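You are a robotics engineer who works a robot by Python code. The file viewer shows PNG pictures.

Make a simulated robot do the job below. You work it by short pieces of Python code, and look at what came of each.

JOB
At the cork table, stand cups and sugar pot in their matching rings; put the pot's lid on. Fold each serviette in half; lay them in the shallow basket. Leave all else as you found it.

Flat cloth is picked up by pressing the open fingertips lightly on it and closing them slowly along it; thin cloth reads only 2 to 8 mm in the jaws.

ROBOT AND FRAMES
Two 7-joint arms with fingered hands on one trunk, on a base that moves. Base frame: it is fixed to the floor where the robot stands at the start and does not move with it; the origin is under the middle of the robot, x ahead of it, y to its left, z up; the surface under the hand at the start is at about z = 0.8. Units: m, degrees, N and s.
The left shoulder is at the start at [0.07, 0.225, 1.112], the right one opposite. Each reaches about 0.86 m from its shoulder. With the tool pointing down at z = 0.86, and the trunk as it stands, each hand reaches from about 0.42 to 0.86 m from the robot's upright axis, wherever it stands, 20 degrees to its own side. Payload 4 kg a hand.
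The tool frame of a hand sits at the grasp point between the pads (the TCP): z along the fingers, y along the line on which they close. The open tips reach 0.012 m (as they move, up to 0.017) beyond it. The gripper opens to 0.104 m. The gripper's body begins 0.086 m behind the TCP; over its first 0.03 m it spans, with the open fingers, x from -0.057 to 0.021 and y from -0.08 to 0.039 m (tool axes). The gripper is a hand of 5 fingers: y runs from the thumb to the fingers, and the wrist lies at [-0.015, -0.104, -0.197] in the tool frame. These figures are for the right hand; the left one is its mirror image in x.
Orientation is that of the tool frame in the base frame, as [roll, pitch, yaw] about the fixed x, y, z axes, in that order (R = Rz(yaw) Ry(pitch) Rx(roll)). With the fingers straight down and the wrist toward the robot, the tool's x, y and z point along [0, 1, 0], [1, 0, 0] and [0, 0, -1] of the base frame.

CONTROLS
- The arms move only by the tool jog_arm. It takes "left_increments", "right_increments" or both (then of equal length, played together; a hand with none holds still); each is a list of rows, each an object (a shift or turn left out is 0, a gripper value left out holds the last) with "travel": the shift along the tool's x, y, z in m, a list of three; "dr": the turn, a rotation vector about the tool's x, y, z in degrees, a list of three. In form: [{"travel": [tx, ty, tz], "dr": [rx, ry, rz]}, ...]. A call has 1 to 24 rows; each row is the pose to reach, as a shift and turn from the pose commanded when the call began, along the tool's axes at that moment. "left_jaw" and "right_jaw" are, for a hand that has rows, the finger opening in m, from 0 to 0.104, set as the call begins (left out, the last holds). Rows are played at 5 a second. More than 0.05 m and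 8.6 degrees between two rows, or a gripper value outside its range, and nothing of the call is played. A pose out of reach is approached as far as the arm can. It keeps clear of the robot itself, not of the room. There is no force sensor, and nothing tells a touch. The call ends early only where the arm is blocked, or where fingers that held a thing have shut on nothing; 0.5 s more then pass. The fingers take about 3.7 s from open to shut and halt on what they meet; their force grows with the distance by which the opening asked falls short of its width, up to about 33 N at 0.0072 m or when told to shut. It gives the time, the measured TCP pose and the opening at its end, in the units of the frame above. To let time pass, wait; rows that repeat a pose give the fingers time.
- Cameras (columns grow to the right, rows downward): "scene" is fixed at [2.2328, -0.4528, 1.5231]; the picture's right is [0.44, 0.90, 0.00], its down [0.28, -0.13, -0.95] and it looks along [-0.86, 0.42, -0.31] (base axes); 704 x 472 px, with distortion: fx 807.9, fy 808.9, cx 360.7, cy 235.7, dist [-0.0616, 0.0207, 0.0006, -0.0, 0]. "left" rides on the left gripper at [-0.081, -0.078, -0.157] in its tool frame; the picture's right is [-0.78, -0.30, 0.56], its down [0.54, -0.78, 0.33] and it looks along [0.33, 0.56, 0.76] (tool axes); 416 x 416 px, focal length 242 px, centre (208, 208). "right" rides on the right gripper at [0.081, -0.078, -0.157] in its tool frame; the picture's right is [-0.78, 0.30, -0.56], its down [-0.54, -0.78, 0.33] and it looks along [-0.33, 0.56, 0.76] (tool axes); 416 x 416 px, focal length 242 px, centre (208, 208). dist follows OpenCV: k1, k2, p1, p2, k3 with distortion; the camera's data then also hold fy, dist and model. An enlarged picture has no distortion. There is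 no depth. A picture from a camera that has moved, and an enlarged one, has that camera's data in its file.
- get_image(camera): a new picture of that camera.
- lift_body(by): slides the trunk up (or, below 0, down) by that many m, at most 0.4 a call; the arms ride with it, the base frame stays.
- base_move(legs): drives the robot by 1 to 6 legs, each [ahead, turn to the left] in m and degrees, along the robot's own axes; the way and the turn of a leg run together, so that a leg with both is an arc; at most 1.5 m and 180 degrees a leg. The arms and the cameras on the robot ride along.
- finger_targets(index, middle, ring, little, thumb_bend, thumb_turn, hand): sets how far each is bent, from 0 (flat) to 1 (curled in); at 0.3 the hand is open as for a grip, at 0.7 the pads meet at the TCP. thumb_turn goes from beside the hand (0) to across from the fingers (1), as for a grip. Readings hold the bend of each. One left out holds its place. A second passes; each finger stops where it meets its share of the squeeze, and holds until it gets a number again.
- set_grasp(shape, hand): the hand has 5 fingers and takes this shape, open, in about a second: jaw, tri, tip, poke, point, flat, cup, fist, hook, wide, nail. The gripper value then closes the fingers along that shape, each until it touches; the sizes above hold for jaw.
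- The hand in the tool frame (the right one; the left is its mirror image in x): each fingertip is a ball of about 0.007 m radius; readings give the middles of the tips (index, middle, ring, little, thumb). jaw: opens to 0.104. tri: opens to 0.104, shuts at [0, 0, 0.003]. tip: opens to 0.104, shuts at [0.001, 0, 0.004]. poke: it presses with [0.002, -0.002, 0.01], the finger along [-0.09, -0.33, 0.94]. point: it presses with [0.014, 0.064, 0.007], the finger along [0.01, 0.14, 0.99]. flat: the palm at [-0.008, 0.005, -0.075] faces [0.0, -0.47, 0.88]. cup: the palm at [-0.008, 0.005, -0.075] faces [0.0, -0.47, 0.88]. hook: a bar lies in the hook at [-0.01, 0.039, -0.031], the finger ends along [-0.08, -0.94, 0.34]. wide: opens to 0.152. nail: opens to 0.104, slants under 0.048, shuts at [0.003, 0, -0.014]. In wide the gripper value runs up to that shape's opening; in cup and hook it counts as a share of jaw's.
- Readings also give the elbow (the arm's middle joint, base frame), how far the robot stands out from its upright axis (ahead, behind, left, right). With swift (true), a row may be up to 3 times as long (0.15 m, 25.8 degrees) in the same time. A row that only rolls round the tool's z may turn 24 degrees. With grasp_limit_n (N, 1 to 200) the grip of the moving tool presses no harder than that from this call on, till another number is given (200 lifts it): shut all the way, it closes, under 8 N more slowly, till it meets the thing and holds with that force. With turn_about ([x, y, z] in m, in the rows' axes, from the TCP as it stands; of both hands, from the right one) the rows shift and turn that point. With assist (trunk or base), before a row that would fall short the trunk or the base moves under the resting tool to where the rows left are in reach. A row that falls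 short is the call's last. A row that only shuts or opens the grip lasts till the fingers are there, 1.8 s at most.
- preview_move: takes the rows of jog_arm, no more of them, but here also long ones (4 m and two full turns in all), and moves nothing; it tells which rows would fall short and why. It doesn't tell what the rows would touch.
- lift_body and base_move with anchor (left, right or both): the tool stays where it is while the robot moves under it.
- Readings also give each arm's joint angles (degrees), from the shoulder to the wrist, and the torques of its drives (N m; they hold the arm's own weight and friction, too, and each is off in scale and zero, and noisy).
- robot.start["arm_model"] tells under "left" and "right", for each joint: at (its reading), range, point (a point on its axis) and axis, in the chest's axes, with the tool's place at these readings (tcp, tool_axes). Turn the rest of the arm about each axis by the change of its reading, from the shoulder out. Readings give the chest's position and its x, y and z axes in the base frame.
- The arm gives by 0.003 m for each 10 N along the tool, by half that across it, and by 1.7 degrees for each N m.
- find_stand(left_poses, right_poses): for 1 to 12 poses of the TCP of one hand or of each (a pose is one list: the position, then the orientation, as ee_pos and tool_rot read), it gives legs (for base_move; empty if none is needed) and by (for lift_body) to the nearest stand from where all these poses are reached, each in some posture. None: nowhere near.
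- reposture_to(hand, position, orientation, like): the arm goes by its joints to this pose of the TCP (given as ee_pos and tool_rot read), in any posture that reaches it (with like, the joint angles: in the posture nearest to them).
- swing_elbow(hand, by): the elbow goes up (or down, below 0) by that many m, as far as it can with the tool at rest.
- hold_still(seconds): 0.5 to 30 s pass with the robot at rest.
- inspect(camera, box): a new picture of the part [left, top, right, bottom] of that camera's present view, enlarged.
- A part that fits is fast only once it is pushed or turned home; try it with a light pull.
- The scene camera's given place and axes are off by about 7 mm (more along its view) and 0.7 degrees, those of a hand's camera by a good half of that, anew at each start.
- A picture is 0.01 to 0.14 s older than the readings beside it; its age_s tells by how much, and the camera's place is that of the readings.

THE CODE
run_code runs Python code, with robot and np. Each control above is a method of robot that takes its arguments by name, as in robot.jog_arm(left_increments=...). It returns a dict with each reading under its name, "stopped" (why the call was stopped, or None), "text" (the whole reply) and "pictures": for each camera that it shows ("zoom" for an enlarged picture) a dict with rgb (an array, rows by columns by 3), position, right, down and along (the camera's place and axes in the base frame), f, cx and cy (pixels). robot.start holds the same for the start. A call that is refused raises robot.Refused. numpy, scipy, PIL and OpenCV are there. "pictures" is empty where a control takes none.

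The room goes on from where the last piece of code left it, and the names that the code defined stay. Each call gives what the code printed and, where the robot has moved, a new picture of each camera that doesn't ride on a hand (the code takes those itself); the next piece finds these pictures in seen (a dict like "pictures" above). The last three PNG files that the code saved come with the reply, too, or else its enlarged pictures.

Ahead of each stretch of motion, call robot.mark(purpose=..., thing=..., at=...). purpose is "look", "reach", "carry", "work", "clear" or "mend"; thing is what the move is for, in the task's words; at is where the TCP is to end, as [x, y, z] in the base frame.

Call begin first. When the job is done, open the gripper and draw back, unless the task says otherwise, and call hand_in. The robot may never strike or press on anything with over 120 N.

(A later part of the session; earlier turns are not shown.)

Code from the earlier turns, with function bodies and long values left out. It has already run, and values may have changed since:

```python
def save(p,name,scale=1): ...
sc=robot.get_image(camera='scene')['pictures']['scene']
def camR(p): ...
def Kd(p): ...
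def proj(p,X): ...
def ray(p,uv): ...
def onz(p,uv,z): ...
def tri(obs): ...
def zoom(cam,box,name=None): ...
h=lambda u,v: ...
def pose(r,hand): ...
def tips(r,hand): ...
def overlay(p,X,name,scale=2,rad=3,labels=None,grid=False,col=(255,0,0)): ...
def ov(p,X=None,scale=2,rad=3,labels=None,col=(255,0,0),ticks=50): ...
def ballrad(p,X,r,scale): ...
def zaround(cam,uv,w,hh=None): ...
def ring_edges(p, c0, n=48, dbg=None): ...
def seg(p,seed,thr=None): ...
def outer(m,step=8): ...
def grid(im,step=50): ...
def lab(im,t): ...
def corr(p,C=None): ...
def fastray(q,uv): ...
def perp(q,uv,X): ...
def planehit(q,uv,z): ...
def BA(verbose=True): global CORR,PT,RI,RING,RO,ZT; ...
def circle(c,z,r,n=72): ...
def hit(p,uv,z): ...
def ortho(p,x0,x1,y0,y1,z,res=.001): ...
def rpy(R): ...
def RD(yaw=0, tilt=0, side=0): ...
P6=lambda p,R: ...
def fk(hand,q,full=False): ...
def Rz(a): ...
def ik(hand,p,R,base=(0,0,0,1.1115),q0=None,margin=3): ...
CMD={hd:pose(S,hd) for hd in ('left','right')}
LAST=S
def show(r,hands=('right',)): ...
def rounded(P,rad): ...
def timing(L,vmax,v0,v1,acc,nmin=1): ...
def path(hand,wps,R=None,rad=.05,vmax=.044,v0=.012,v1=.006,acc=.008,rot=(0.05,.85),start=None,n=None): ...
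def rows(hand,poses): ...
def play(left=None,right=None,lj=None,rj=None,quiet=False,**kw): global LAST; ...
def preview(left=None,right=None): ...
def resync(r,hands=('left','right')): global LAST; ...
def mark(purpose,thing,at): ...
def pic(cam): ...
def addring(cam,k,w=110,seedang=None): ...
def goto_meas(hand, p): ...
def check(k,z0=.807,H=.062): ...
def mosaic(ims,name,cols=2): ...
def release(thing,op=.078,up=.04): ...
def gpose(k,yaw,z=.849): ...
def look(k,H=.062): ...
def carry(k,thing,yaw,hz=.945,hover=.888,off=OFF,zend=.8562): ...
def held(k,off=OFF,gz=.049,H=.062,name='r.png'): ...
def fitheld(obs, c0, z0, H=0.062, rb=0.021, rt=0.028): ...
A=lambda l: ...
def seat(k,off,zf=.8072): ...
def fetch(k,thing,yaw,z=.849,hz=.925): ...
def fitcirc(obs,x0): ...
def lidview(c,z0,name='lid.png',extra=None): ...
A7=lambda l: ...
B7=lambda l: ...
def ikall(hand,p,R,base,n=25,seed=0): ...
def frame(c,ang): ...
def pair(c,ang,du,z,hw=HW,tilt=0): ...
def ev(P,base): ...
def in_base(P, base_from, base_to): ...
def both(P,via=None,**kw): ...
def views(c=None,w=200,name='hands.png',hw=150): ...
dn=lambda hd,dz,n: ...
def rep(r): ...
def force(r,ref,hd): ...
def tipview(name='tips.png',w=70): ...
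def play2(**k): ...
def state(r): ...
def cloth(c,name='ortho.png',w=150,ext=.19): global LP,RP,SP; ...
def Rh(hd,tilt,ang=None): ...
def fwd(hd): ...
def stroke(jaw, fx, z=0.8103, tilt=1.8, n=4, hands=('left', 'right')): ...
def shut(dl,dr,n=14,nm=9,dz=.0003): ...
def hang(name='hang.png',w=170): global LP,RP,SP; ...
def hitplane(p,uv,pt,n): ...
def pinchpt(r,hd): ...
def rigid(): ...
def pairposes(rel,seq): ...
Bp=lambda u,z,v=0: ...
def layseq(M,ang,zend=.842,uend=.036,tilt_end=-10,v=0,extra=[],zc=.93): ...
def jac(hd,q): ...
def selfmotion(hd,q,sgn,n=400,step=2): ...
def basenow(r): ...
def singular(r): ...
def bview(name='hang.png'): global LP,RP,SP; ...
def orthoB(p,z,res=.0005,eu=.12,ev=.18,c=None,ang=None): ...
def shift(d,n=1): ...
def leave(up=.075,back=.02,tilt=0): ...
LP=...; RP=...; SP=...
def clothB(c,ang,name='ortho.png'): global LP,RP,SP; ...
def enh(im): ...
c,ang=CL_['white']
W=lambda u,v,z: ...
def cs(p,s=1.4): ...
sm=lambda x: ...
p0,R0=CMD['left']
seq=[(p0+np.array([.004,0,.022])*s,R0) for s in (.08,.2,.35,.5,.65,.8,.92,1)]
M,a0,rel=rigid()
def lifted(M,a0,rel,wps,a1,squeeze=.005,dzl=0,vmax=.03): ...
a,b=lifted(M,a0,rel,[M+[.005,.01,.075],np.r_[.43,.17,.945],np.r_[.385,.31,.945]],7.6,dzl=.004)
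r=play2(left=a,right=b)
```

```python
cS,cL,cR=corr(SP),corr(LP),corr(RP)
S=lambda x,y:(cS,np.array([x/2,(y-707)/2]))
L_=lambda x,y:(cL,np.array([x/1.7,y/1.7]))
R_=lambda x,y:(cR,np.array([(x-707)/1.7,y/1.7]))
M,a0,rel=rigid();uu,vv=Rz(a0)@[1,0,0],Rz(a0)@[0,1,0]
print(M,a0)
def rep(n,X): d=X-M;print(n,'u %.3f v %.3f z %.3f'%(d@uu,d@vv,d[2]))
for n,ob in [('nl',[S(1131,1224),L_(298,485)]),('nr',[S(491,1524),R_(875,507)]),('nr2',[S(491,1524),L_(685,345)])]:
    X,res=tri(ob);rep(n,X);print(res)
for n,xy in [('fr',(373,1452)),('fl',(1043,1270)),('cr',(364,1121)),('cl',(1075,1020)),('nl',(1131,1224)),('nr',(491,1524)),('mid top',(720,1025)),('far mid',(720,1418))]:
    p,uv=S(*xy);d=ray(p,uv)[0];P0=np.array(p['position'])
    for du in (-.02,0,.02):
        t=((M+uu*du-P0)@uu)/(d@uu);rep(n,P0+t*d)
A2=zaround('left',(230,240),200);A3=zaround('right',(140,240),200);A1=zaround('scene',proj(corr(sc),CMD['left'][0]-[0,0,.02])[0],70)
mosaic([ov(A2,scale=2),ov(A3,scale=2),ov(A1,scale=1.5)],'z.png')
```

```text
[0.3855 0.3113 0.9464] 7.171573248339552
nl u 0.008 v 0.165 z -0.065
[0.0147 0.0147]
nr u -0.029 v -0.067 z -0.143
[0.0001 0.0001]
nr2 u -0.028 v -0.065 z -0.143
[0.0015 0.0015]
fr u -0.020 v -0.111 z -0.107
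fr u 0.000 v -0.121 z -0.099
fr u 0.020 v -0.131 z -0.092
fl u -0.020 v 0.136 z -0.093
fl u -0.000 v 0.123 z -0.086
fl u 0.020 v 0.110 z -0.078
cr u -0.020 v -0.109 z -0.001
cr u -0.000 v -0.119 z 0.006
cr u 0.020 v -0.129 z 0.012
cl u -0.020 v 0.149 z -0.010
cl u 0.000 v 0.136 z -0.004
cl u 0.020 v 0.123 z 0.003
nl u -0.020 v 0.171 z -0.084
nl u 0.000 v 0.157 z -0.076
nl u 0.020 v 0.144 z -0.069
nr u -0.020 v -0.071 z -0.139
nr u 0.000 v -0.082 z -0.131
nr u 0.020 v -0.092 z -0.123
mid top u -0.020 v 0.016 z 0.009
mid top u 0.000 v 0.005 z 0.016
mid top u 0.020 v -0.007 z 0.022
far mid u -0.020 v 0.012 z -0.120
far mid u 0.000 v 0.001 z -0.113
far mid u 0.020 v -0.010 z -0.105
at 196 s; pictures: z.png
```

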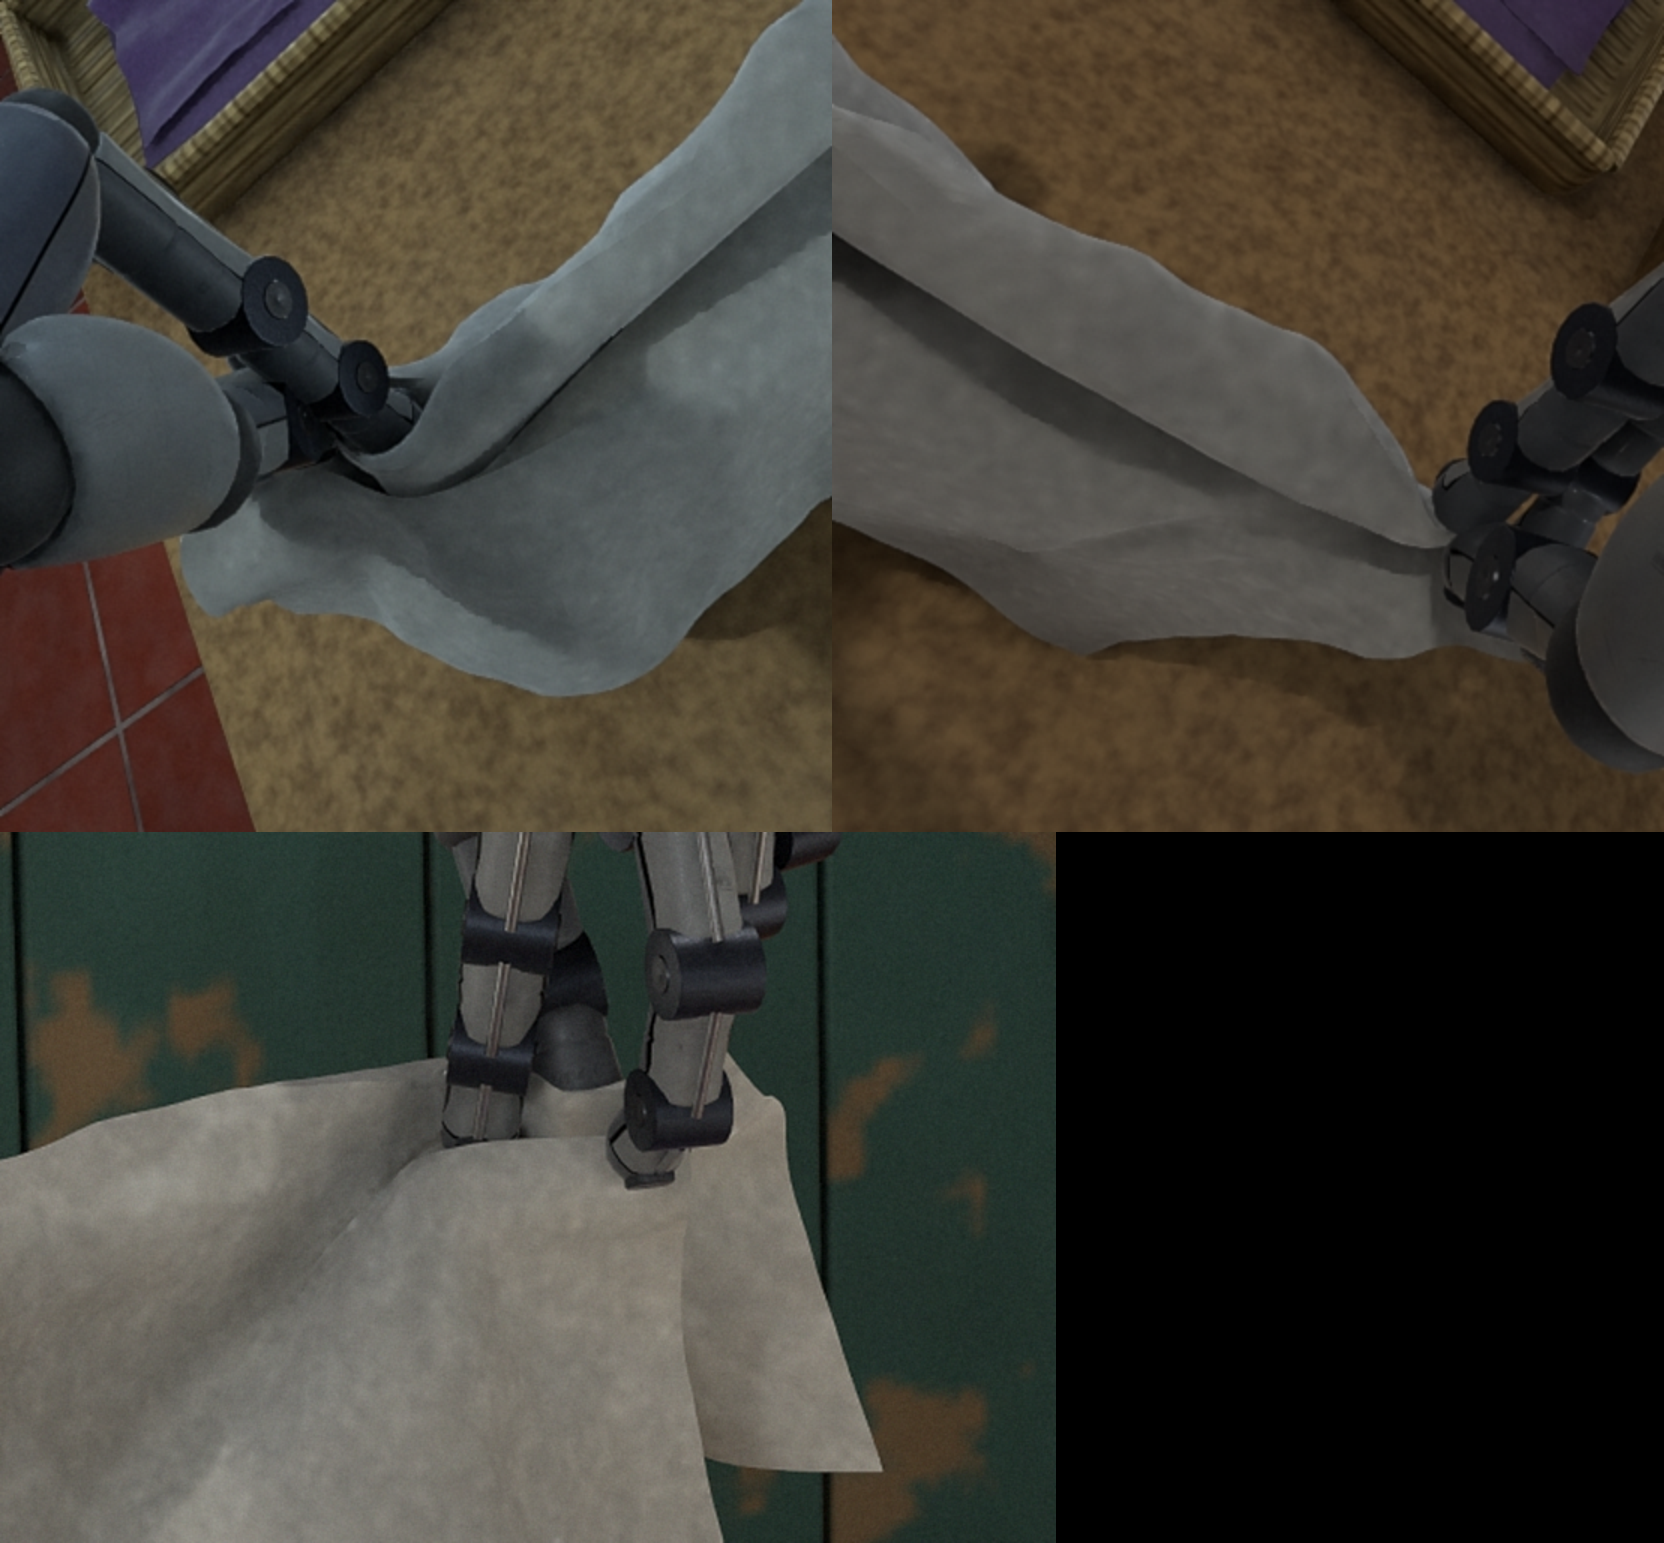

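```python
M,a0,rel=rigid()
def Q(u,z): p=M+uu*u;p[2]=z;return p
D=rounded([M,Q(-.04,.958),Q(-.02,.925),Q(.035,.866),Q(.09,.822)],.012)
s=np.r_[0,np.cumsum(np.linalg.norm(np.diff(D,axis=0),axis=1))];L=s[-1]
ss=timing(L,.016,.006,.004,.003)
sq=[(np.array([np.interp(x,s,D[:,k]) for k in range(3)]),a0,0) for x in ss]
a,b=pairposes(rel,sq)
zl=.829-a[-1][0][2];zr=.817-b[-1][0][2]
for i,x in enumerate(ss):
    w=sm(x/.03);w2=sm((x-.06)/(L-.06))
    a[i]=(a[i][0]-vv*.002*w+[0,0,zl*w2],a[i][1]);b[i]=(b[i][0]+vv*.002*w+[0,0,zr*w2],b[i][1])
print(len(a),zl,zr,a[-1][0],b[-1][0]);pv=preview(a,b);print(pv)
if pv.startswith('every'):
    mark('mend','white serviette',b[-1][0])
    r=play2(left=a,right=b);state(r)
    c2=(M+uu*.04)[:2];ang2=a0
    clothB(c2,ang2);tipview()
```

```text
17 0.006598465998881586 -0.008301534001118438 [0.4519 0.4132 0.829 ] [0.4951 0.2335 0.817 ]
every row is in reach
left fingertips at the last pose, as now bent (base frame): [[0.454, 0.402, 0.824], [0.478, 0.423, 0.825], [0.447, 0.439, 0.893], [0.447, 0.451, 0.899], [0.462, 0.418, 0.828]]
right fingertips at the last pose, as now bent (base frame): [[0.49, 0.239, 0.815], [0.493, 0.222, 0.816], [0.496, 0.208, 0.883], [0.499, 0.196, 0.888], [0.483, 0.23, 0.815]]
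left t 199.6 pos [0.4537 0.413  0.8278] err mm [ 1.8 -0.2 -1.2] rot err [ 0.1  -0.1  -0.37] gap 0.0 q [ 42.  46. -37.  97.  54. -69.   8.] elbow [0.048, 0.455, 0.947]
right t 199.6 pos [0.4947 0.2343 0.8179] err mm [-0.4  0.8  0.9] rot err [-0.1  -0.03 -0.27] gap 0.0 q [  90.    2. -107.   85. -128.   77.  -79.] elbow [0.457, -0.1, 1.104]
stopped None chest [0.0041, -0.0571, 1.1128] base [0.0025, -0.0554, 23.0]
left tips tool [[-0.0081, 0.0014, 0.0042], [0.0093, 0.0245, 0.0033], [0.0063, 0.0102, -0.0014]] z [0.8236 0.8248 0.8293] (array([ 3.3, -5.2, -5.5]), array([-1.5]))
right tips tool [[0.0076, -0.0047, 0.0014], [-0.01, -0.006, 0.0005], [-0.0002, -0.0134, 0.0029]] z [0.8164 0.8173 0.8147] (array([ 3.3,  4.7, -8.9]), array([-5.1]))
left u [0.0408 0.0659 0.0513] v [0.0841 0.0984 0.0973]
right u [0.053  0.0544 0.0456] v [-0.0833 -0.1008 -0.0923]
at 200 s; pictures: scene, ortho.png, tips.png
```

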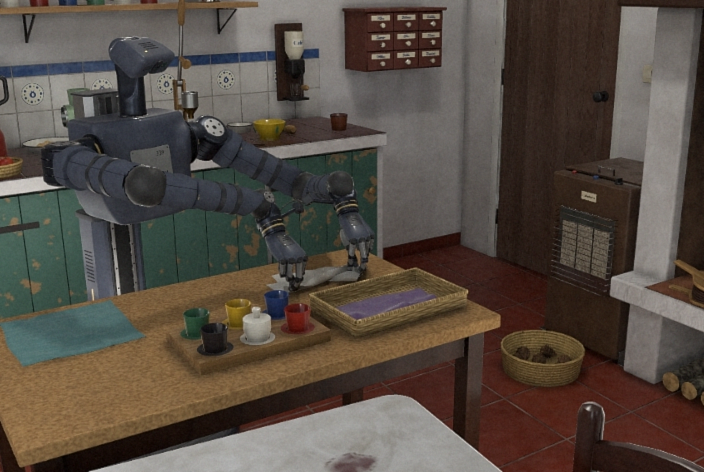

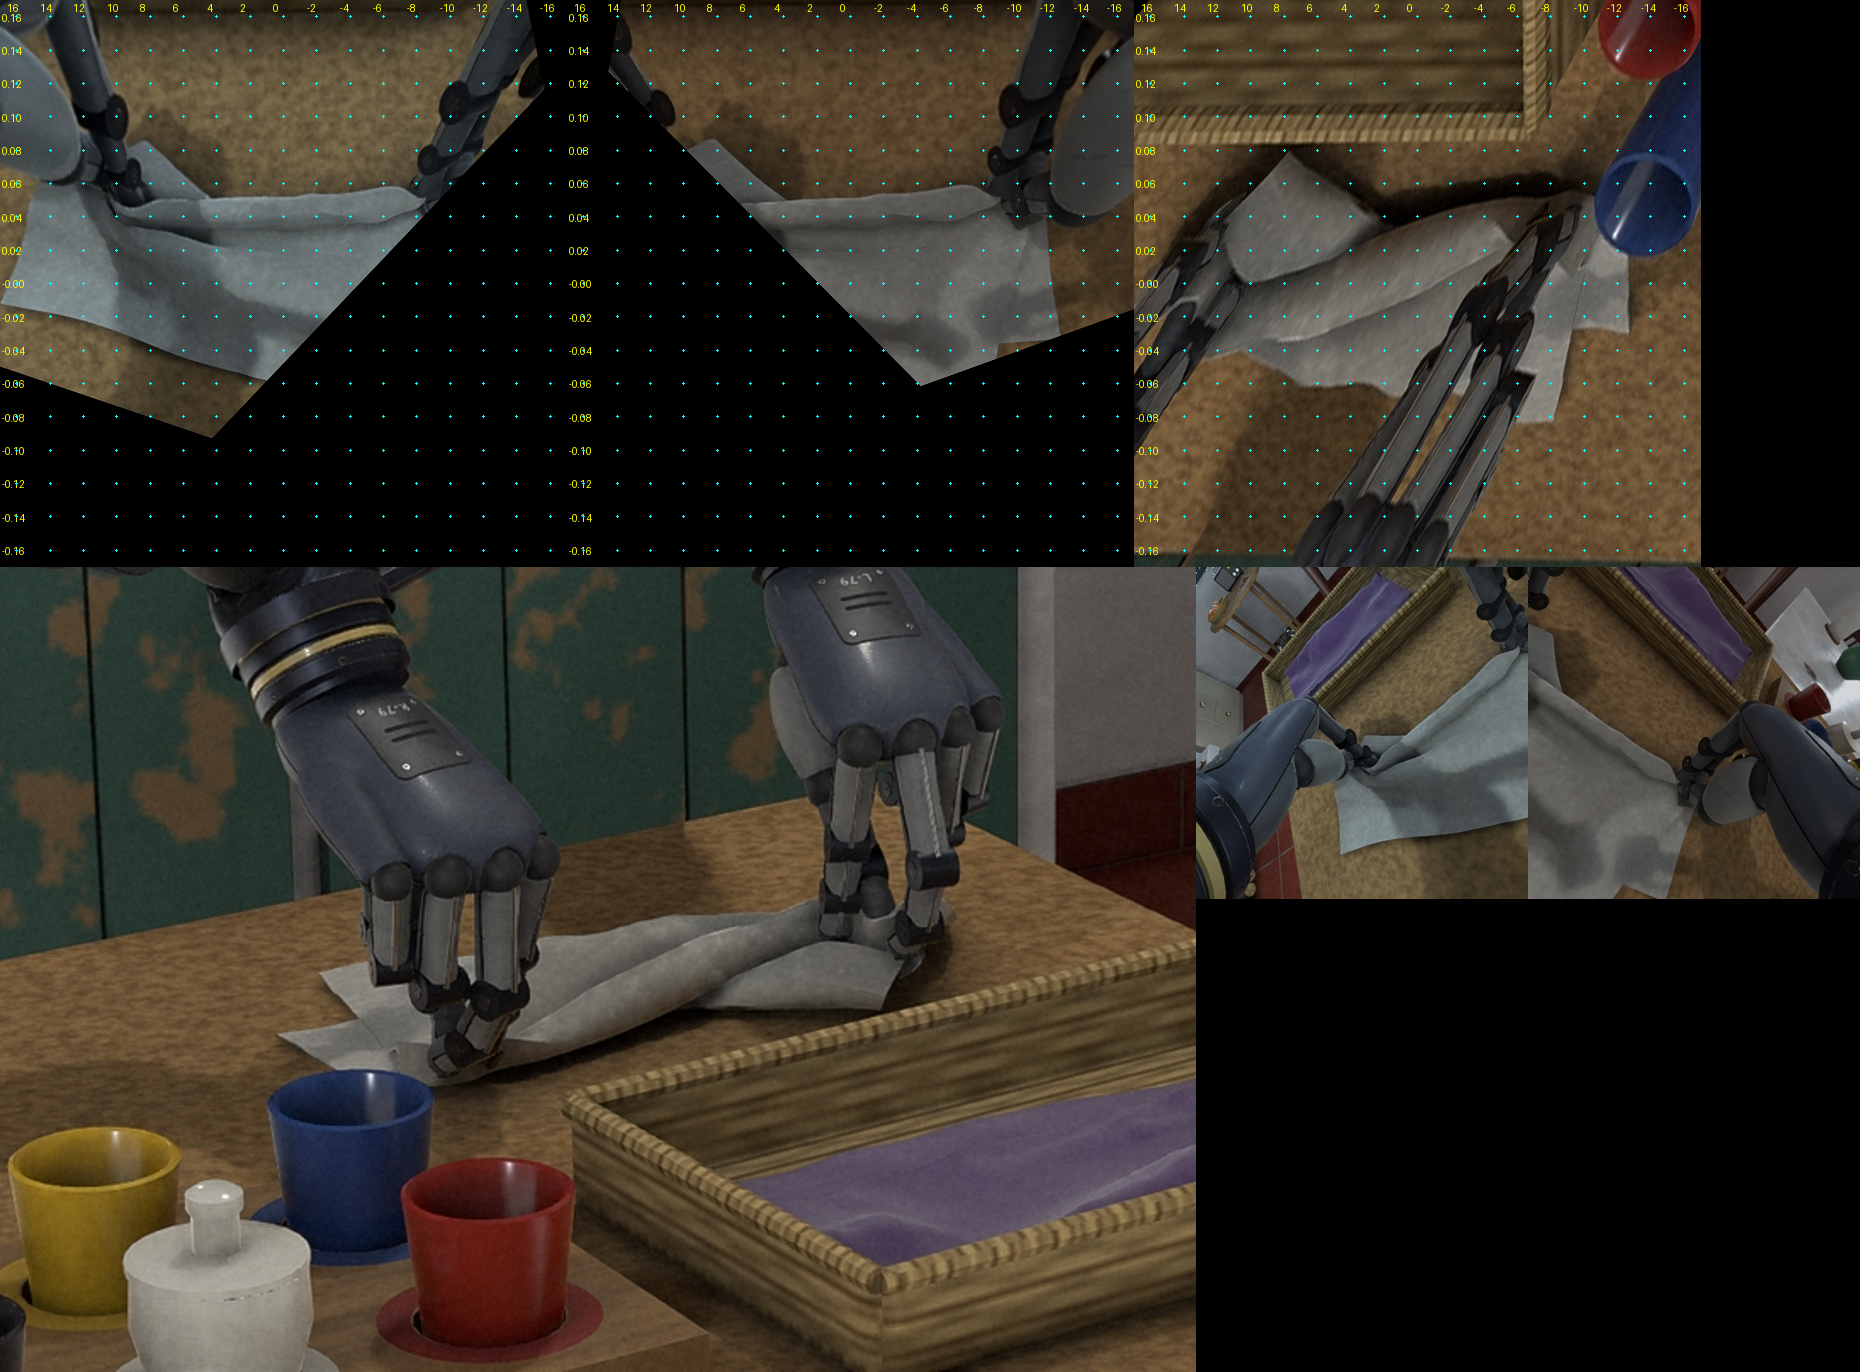

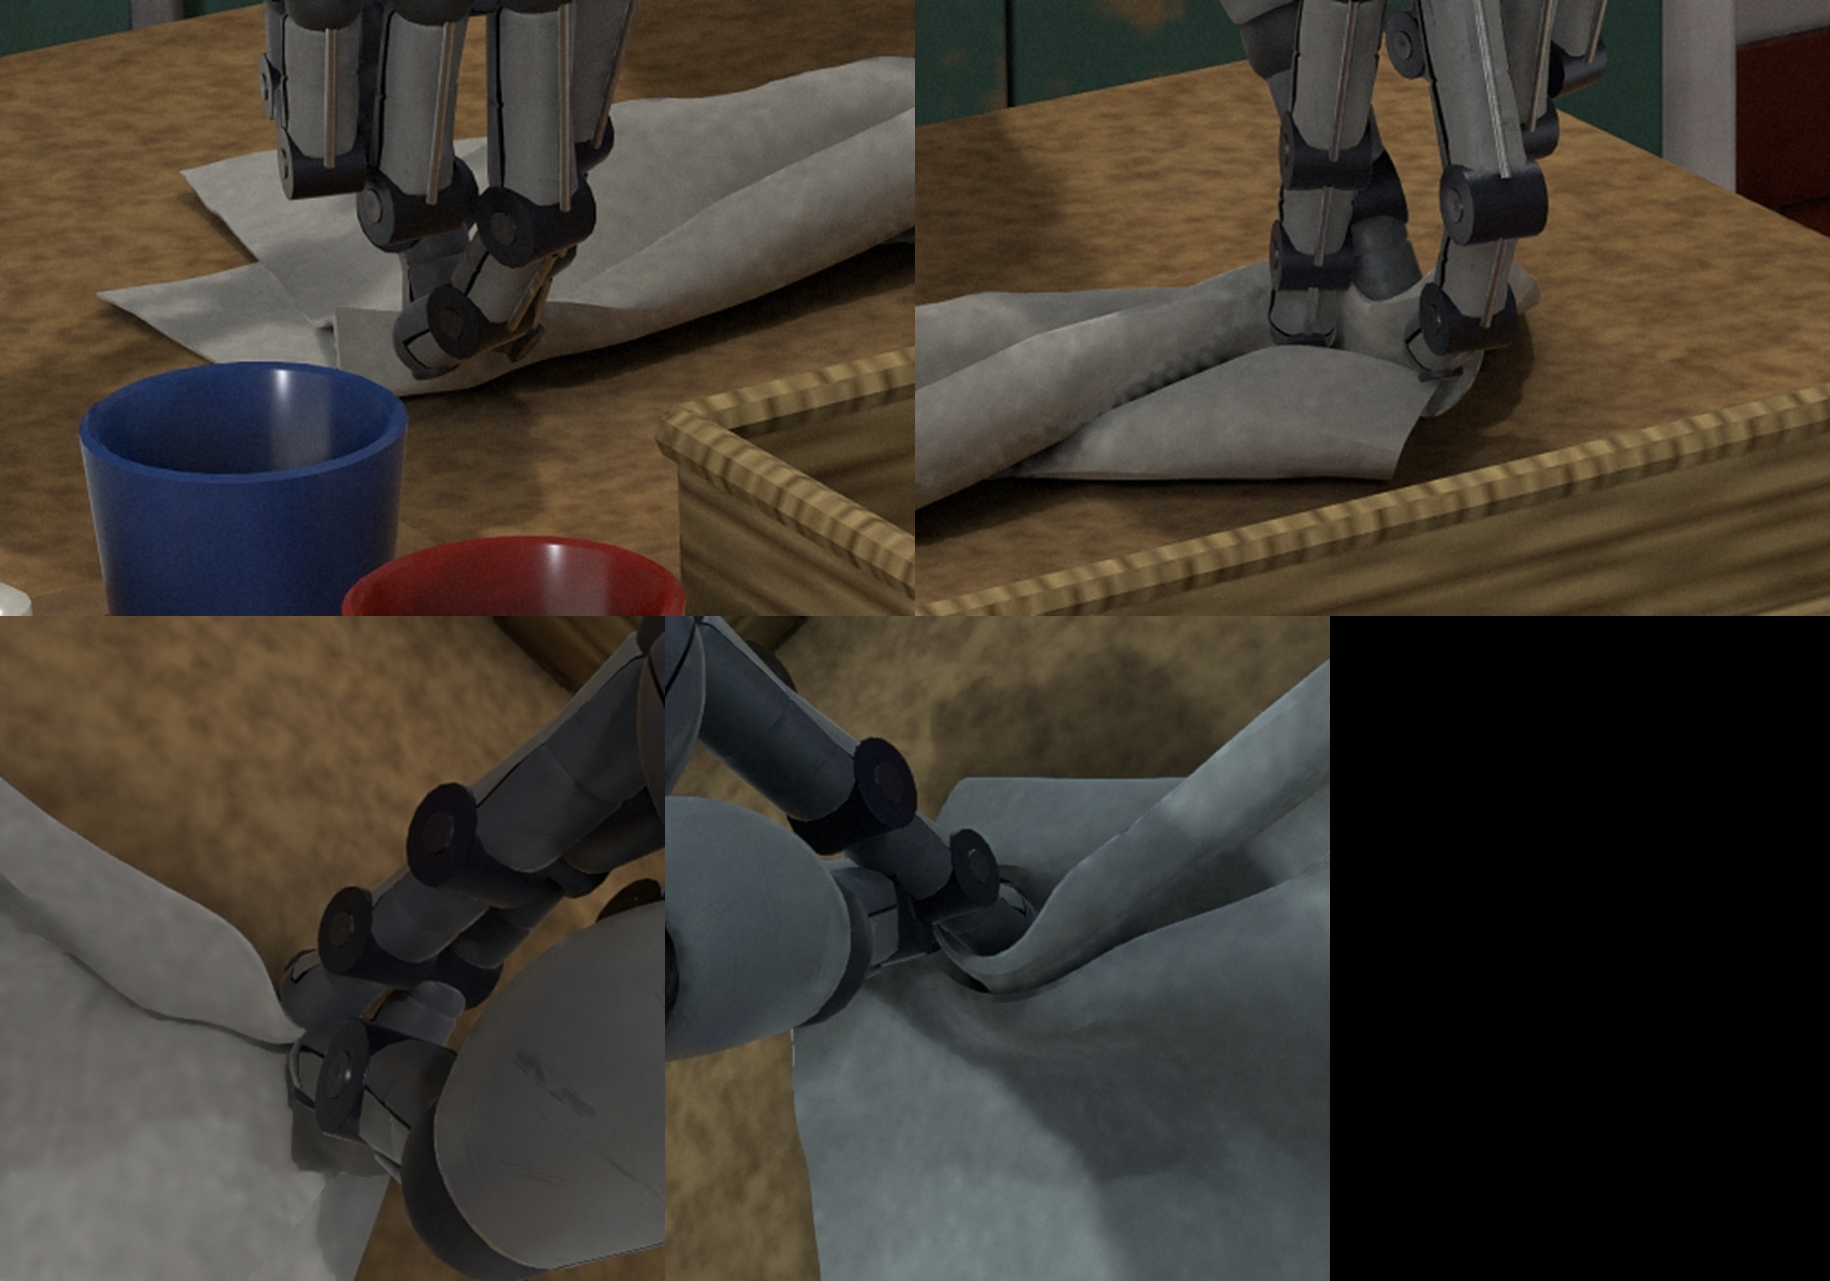

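```python
o2=np.r_[c2,0];W2=lambda u,v,z:o2+u*uu+v*vv+[0,0,z]
p0,R0=CMD['right'];print(LAST['right_bend'],(p0-o2)@uu,(p0-o2)@vv)
R1=RD(a0-2,2,10);p1=W2(.054,-.081,.8135)
seq=path('right',[p1+[0,0,.004],p1],R1,rad=.003,vmax=.004,v0=.003,v1=.002,acc=.001,rot=(0,.7))
print(len(seq));pv=preview(None,seq);print(pv)
if pv.startswith('every'):
    mark('mend','white serviette',p1)
    r=robot.finger_targets(index=.71,middle=.71,thumb_bend=.33,hand='right');LAST=r
    print(r['right_bend'],r['right_fingertips']);state(r)
    clothB(c2,ang2);tipview()
```

```text
[0.72, 0.74, 1.0, 1.0, 0.63, 1.0] 0.059120320965766124 -0.0908914914241059
5
every row is in reach
right fingertips at the last pose, as now bent (base frame): [[0.485, 0.25, 0.813], [0.484, 0.233, 0.811], [0.485, 0.206, 0.874], [0.486, 0.194, 0.877], [0.476, 0.242, 0.811]]
[0.6, 0.71, 1.0, 1.0, 0.33, 1.0] [[0.0065, 0.0128, 0.0067], [-0.0113, 0.0055, 0.0021], [-0.0251, -0.0051, -0.066], [-0.0367, -0.0054, -0.071], [-0.0111, -0.0538, 0.0021]]
left tips tool [[-0.0065, -0.0025, 0.0023], [0.0093, 0.0245, 0.0033], [0.007, 0.0115, -0.0008]] z [0.8259 0.8252 0.8291] (array([ 4.6, -2.7, -5.3]), array([-1.5]))
right tips tool [[0.0065, 0.0128, 0.0067], [-0.0113, 0.0055, 0.0021], [-0.0111, -0.0538, 0.0021]] z [0.8106 0.8151 0.8137] (array([  3. ,   0.9, -10.3]), array([-7.3]))
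left u [0.0367 0.0655 0.0523] v [0.0871 0.0992 0.0987]
right u [0.0718 0.0671 0.0085] v [-0.0827 -0.1014 -0.1101]
at 201 s; pictures: scene, ortho.png, tips.png
```

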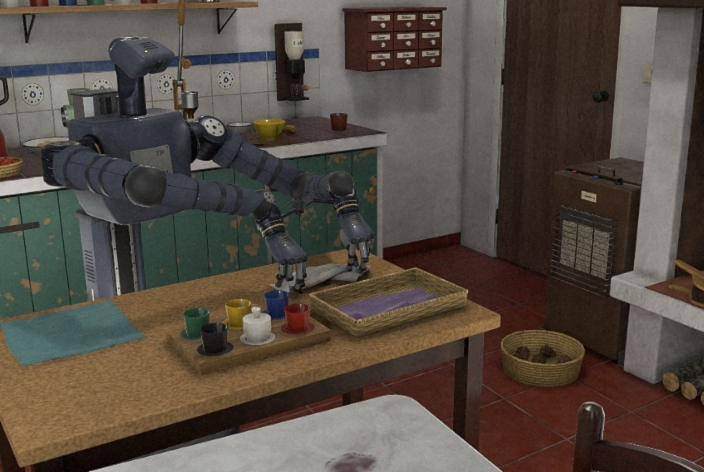

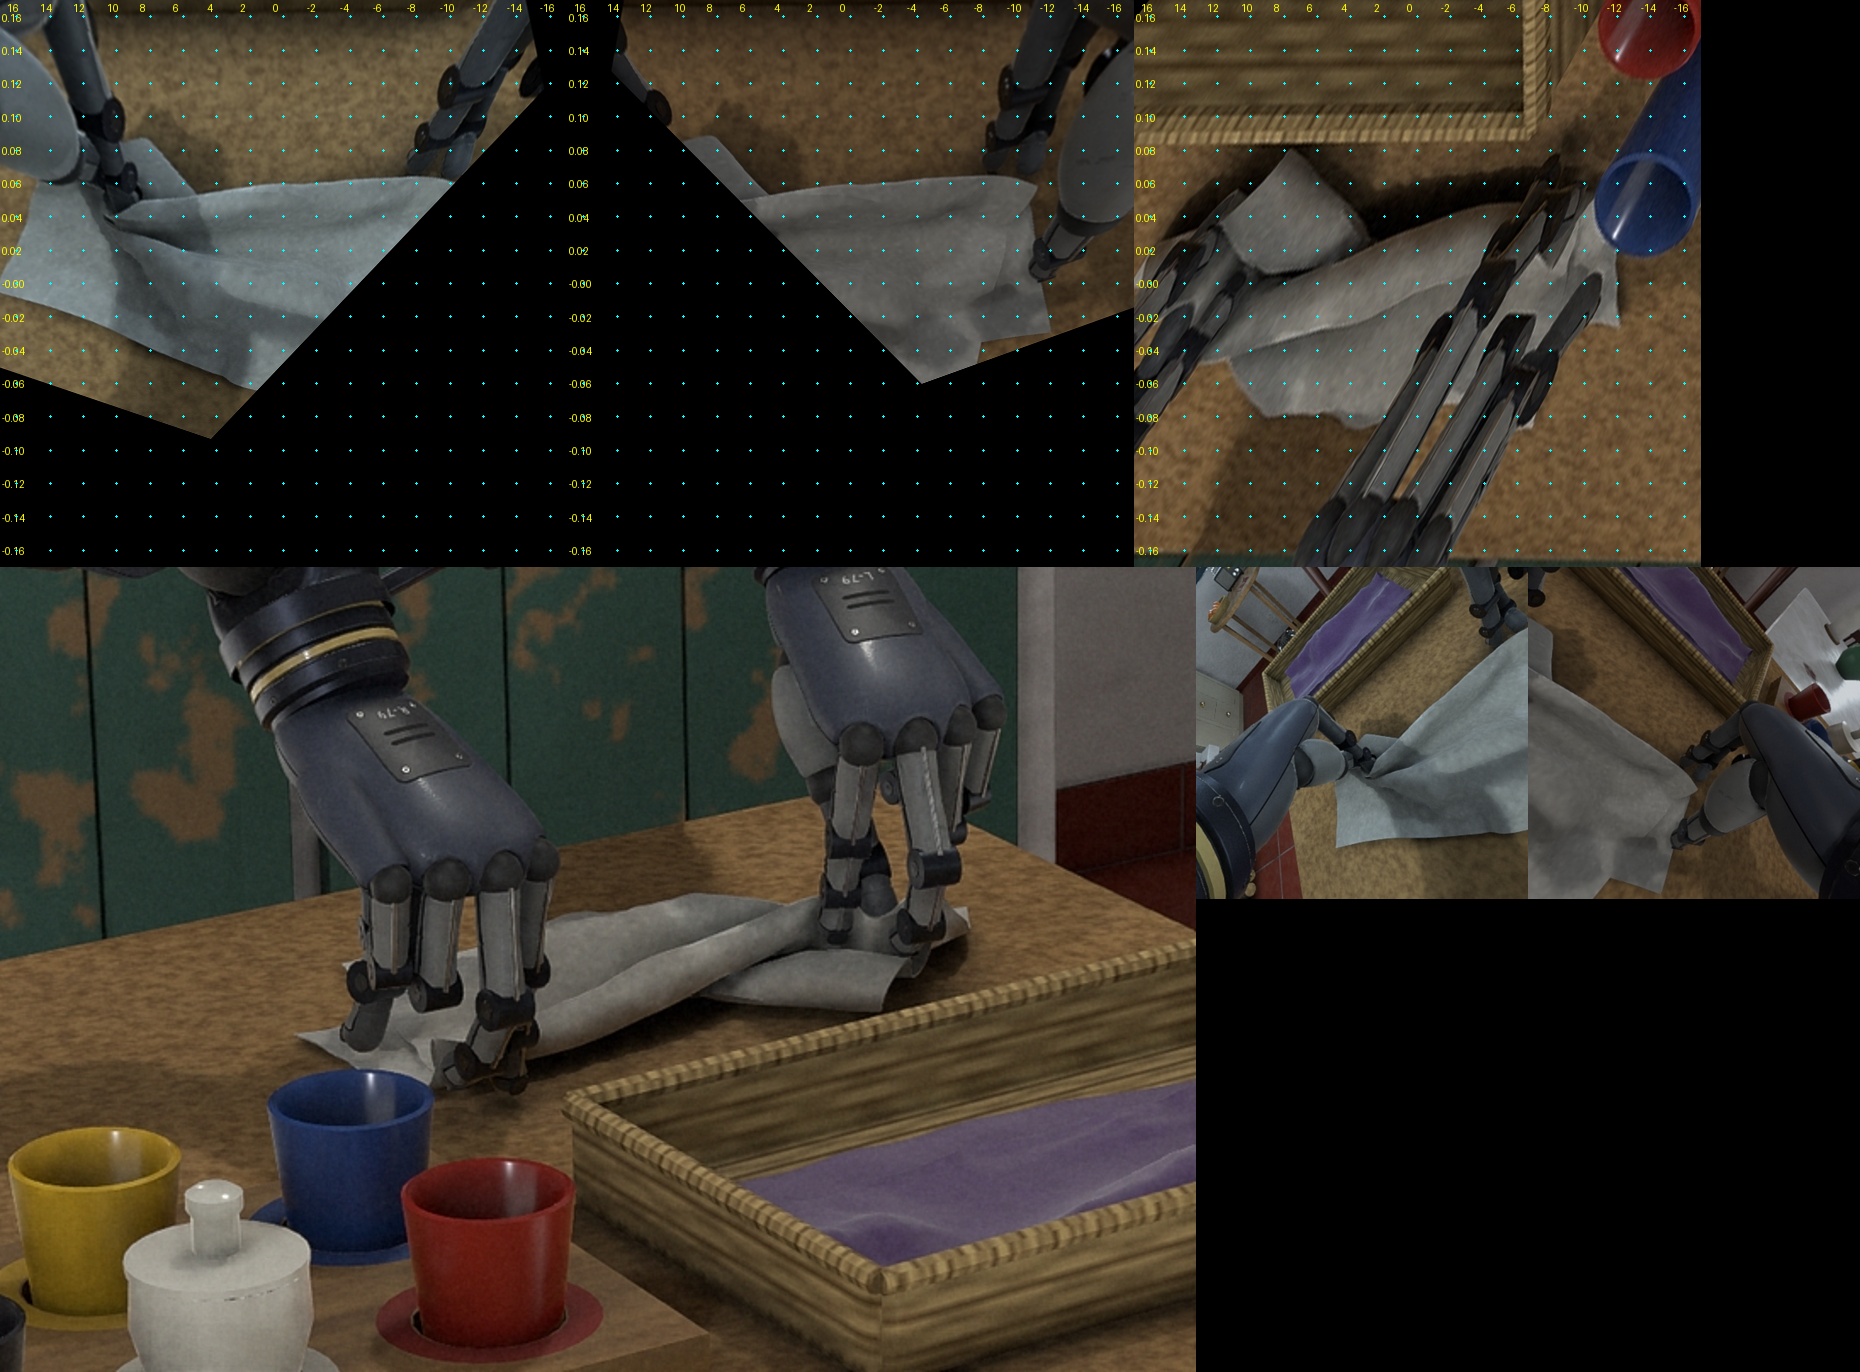

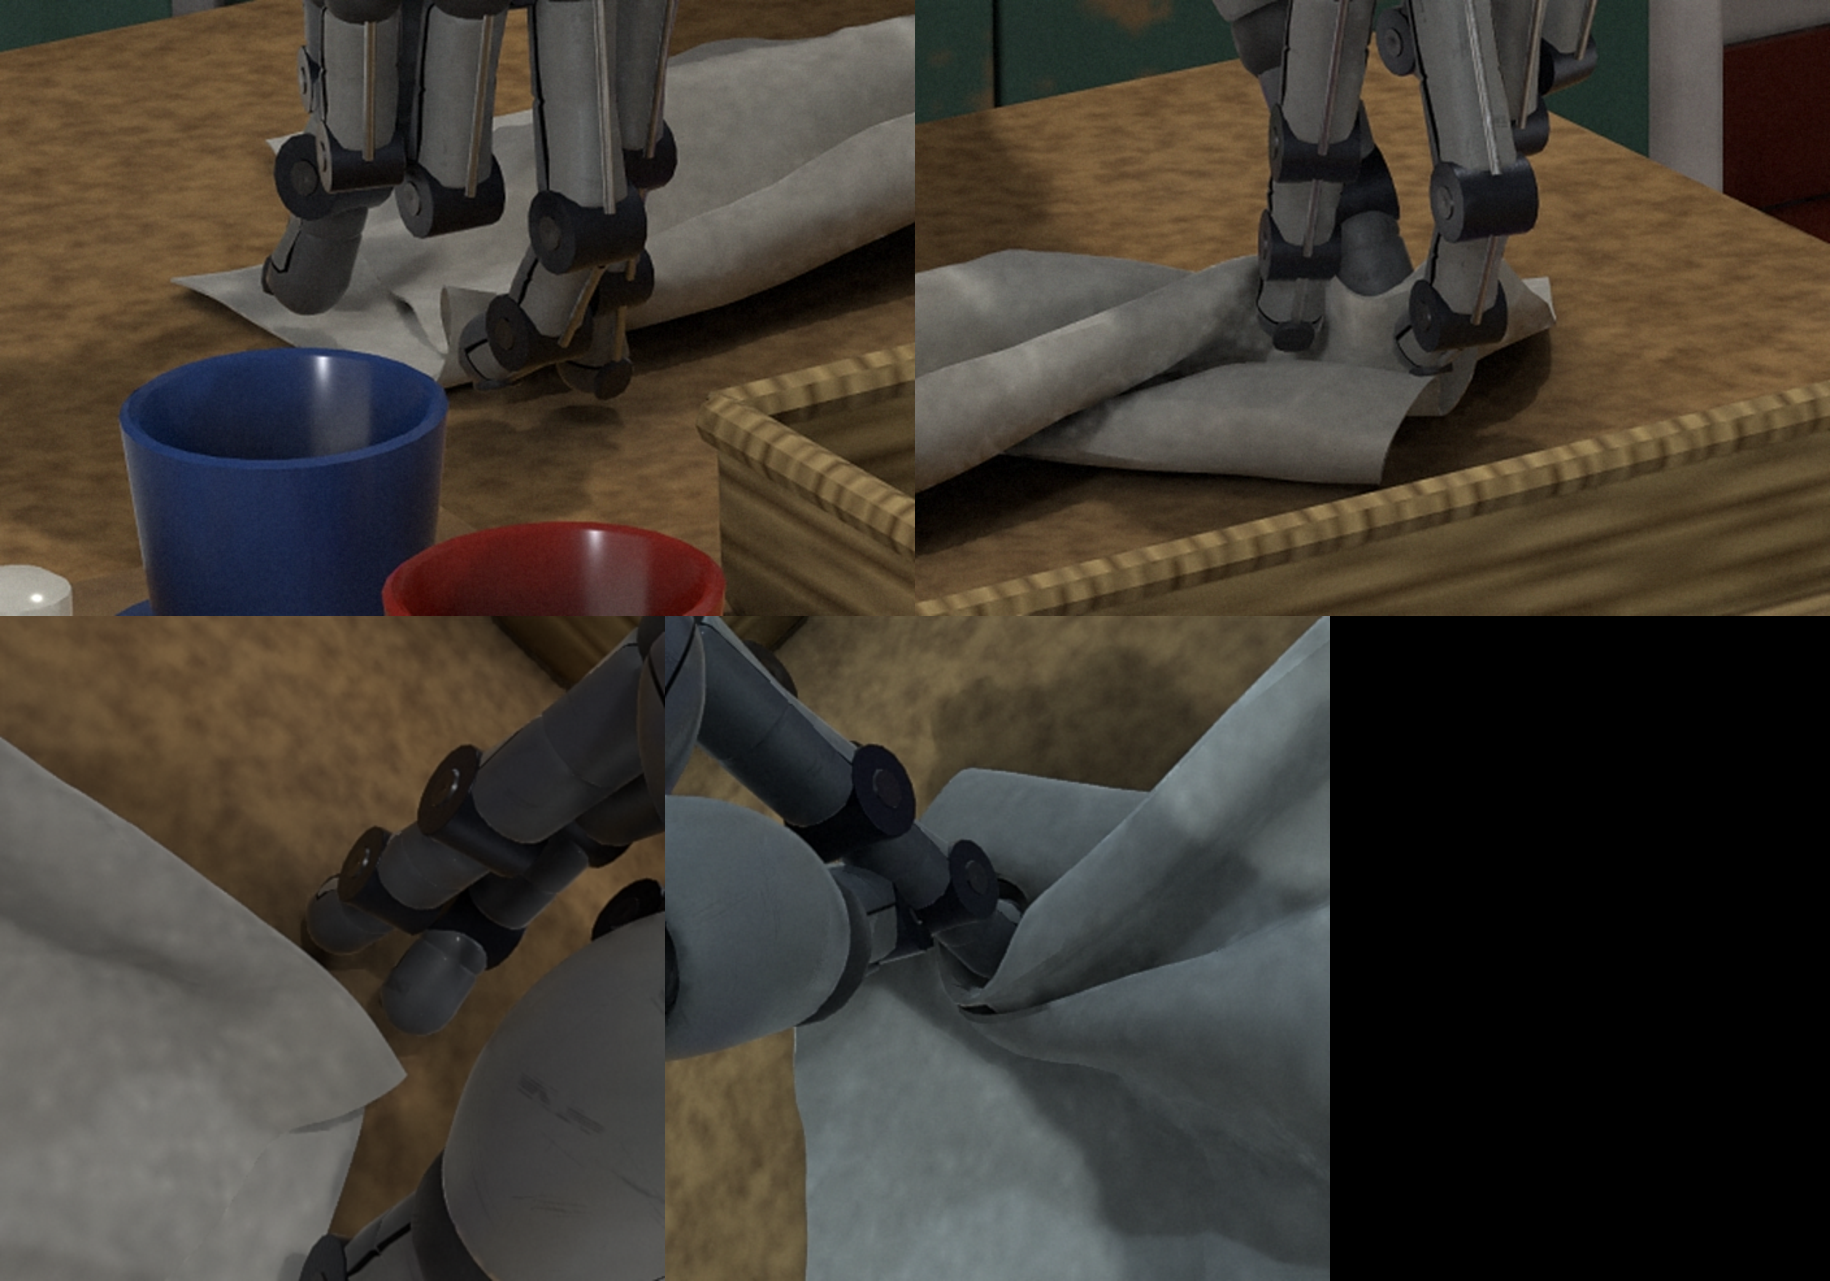

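```python
A1=zaround('right',proj(corr(RP),W2(0,-.085,.805))[0],120)
A2=zaround('scene',proj(corr(sc),W2(-.01,-.085,.81))[0],60)
A3=zaround('right',proj(corr(RP),Bp(-.04,.81,-.09))[0],100)
A4=zaround('left',proj(corr(LP),Bp(-.04,.81,.05))[0],120)
mosaic([cs(A1,2),cs(A2,1.4),ov(A3,scale=2),ov(A4,scale=2)],'z.png')
```

```text
at 201 s; pictures: z.png
```

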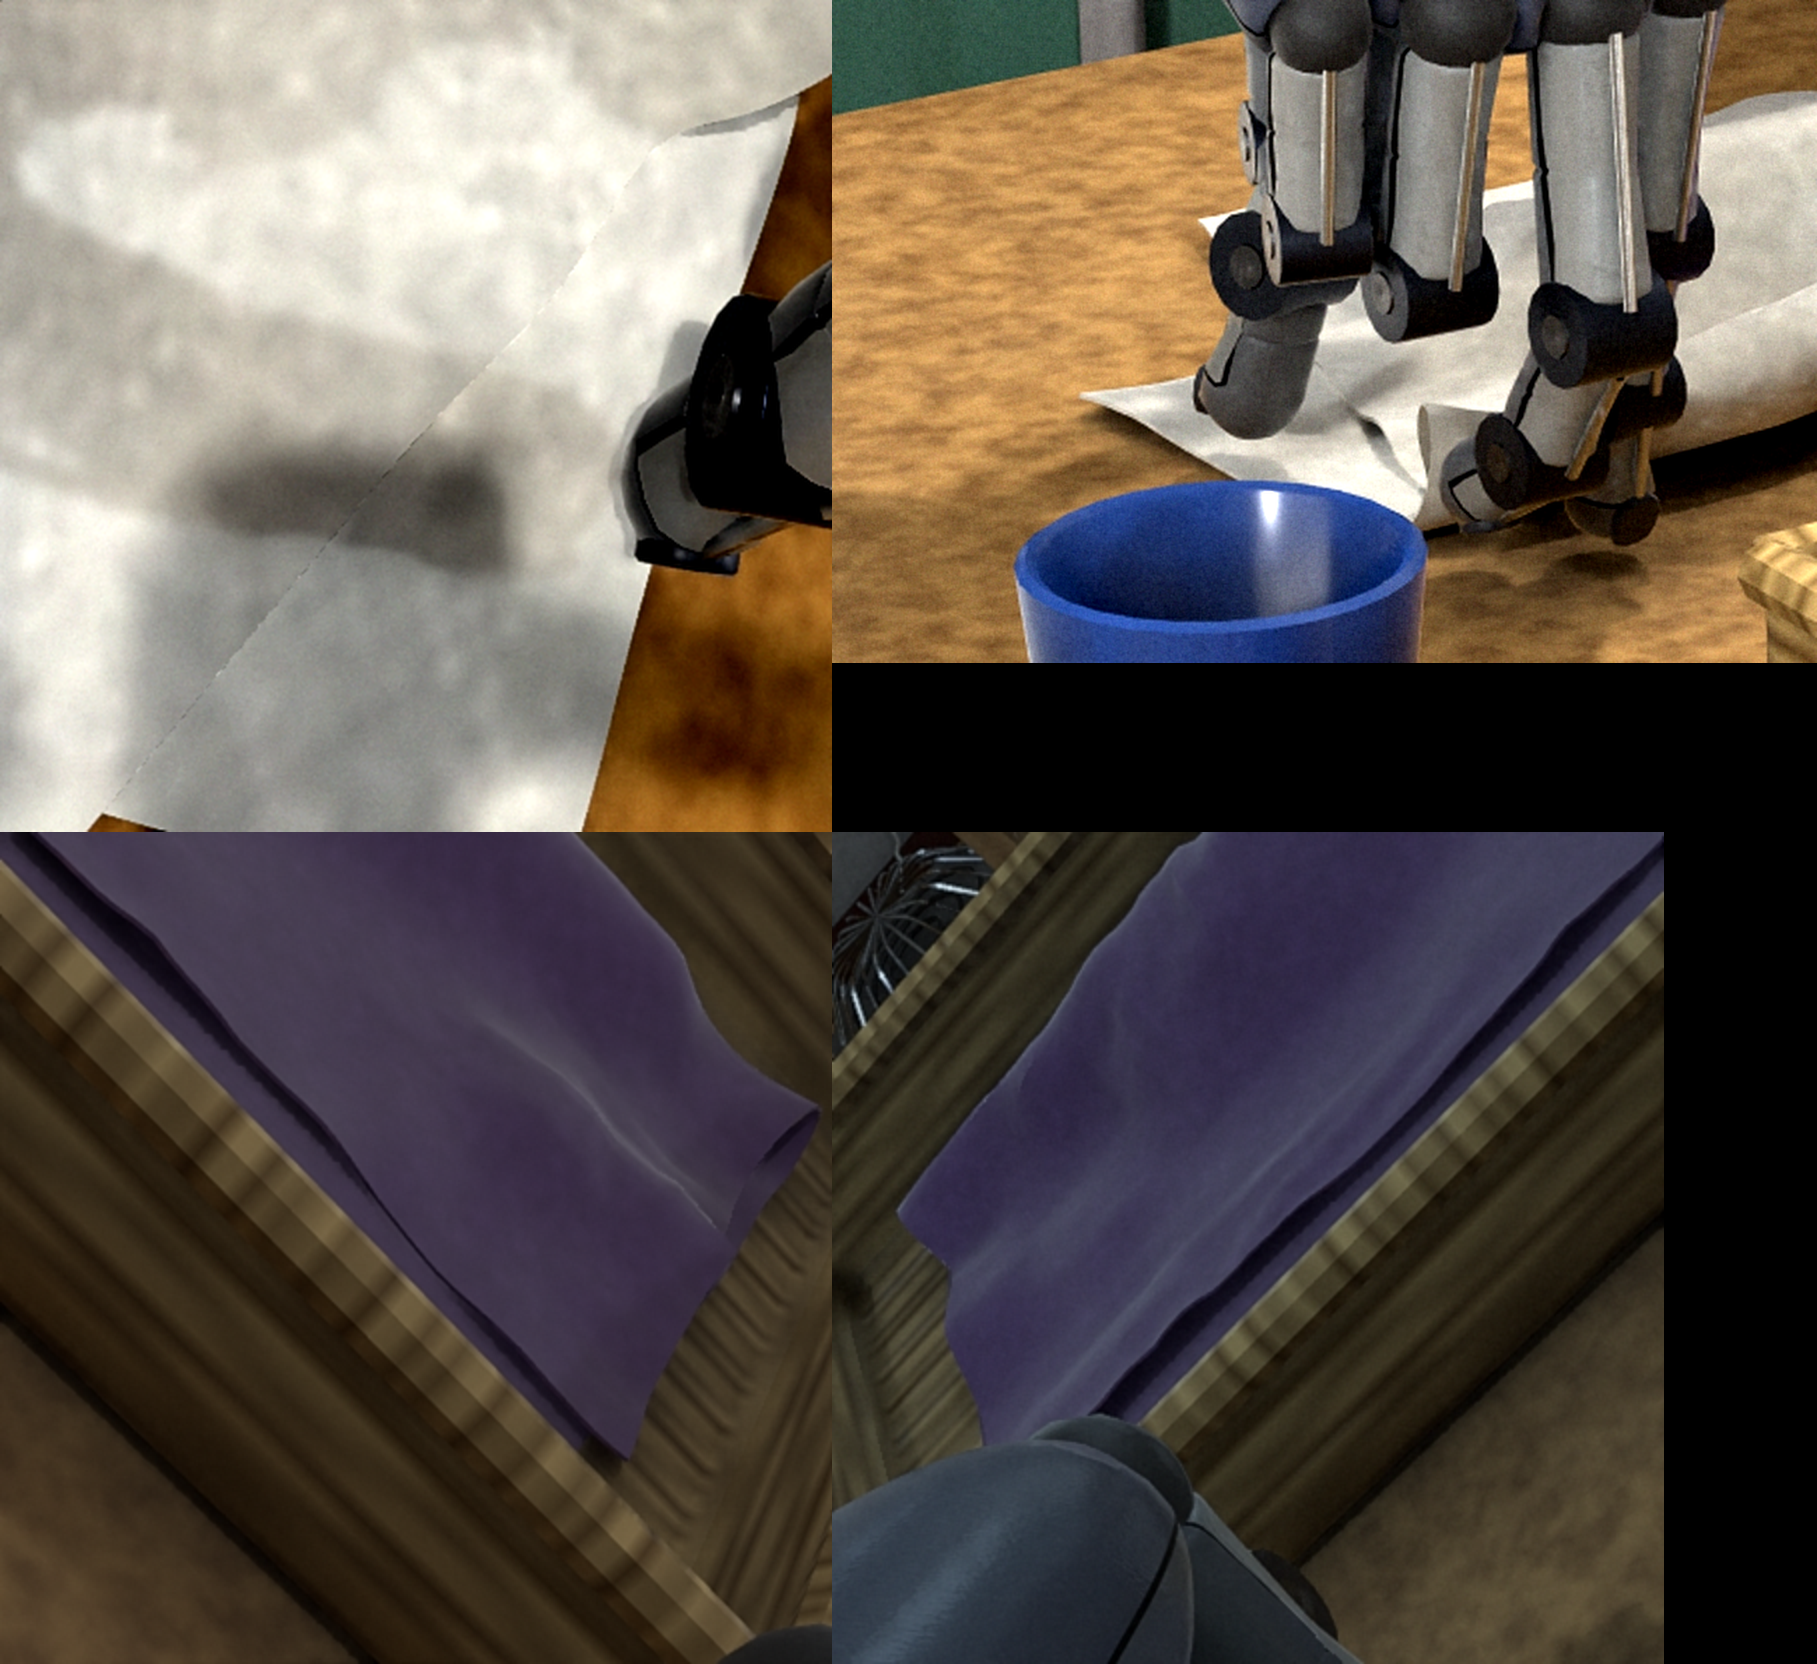

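```python
R1=RD(a0-7,.5,12);p1=W2(.058,-.064,.8124)
seq=path('right',[p1+[0,0,.007]-vv*.004,p1],R1,rad=.004,vmax=.008,v0=.004,v1=.002,acc=.002,rot=(0,.7))
print(len(seq));pv=preview(None,seq);print(pv)
def tu():
    for hd in ('left','right'):
        T=tips(LAST,hd)[[0,1,4]]-o2;print(hd,'u',T@uu,'v',T@vv,'z',T[:,2])
if pv.startswith('every'):
    mark('mend','white serviette',p1)
    r=play2(right=seq);state(r);tu()
    clothB(c2,ang2);tipview()
```

```text
6
every row is in reach
right fingertips at the last pose, as now bent (base frame): [[0.504, 0.267, 0.807], [0.496, 0.25, 0.808], [0.486, 0.222, 0.872], [0.486, 0.209, 0.874], [0.437, 0.25, 0.808]]
right t 202.1 pos [0.4914 0.2603 0.8128] err mm [0.7 0.2 0.4] rot err [ 0.   -0.09  0.  ] gap 0.0542 q [  85.   -0. -104.   82. -133.   80.  -61.] elbow [0.451, -0.09, 1.079]
stopped None chest [0.0041, -0.057, 1.1125] base [0.0025, -0.0554, 23.0]
left tips tool [[-0.0065, -0.0025, 0.0023], [0.0093, 0.0245, 0.0033], [0.007, 0.0115, -0.0008]] z [0.8259 0.8252 0.8291] (array([ 4.3, -2.6, -5.1]), array([-1.5]))
right tips tool [[0.0055, 0.0119, 0.0069], [-0.0113, 0.0055, 0.0021], [-0.0107, -0.0542, 0.0018]] z [0.8073 0.8085 0.8083] (array([ 3.4,  1.2, -8.3]), array([-5.2]))
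left u [0.0365 0.0653 0.0521] v [0.0871 0.0993 0.0987] z [0.8259 0.8252 0.8291]
right u [0.0714 0.063  0.0038] v [-0.0585 -0.0751 -0.0673] z [0.8073 0.8085 0.8083]
left u [0.0365 0.0653 0.0521] v [0.0871 0.0993 0.0987]
right u [0.0714 0.063  0.0038] v [-0.0585 -0.0751 -0.0673]
at 202 s; pictures: scene, ortho.png, tips.png
```

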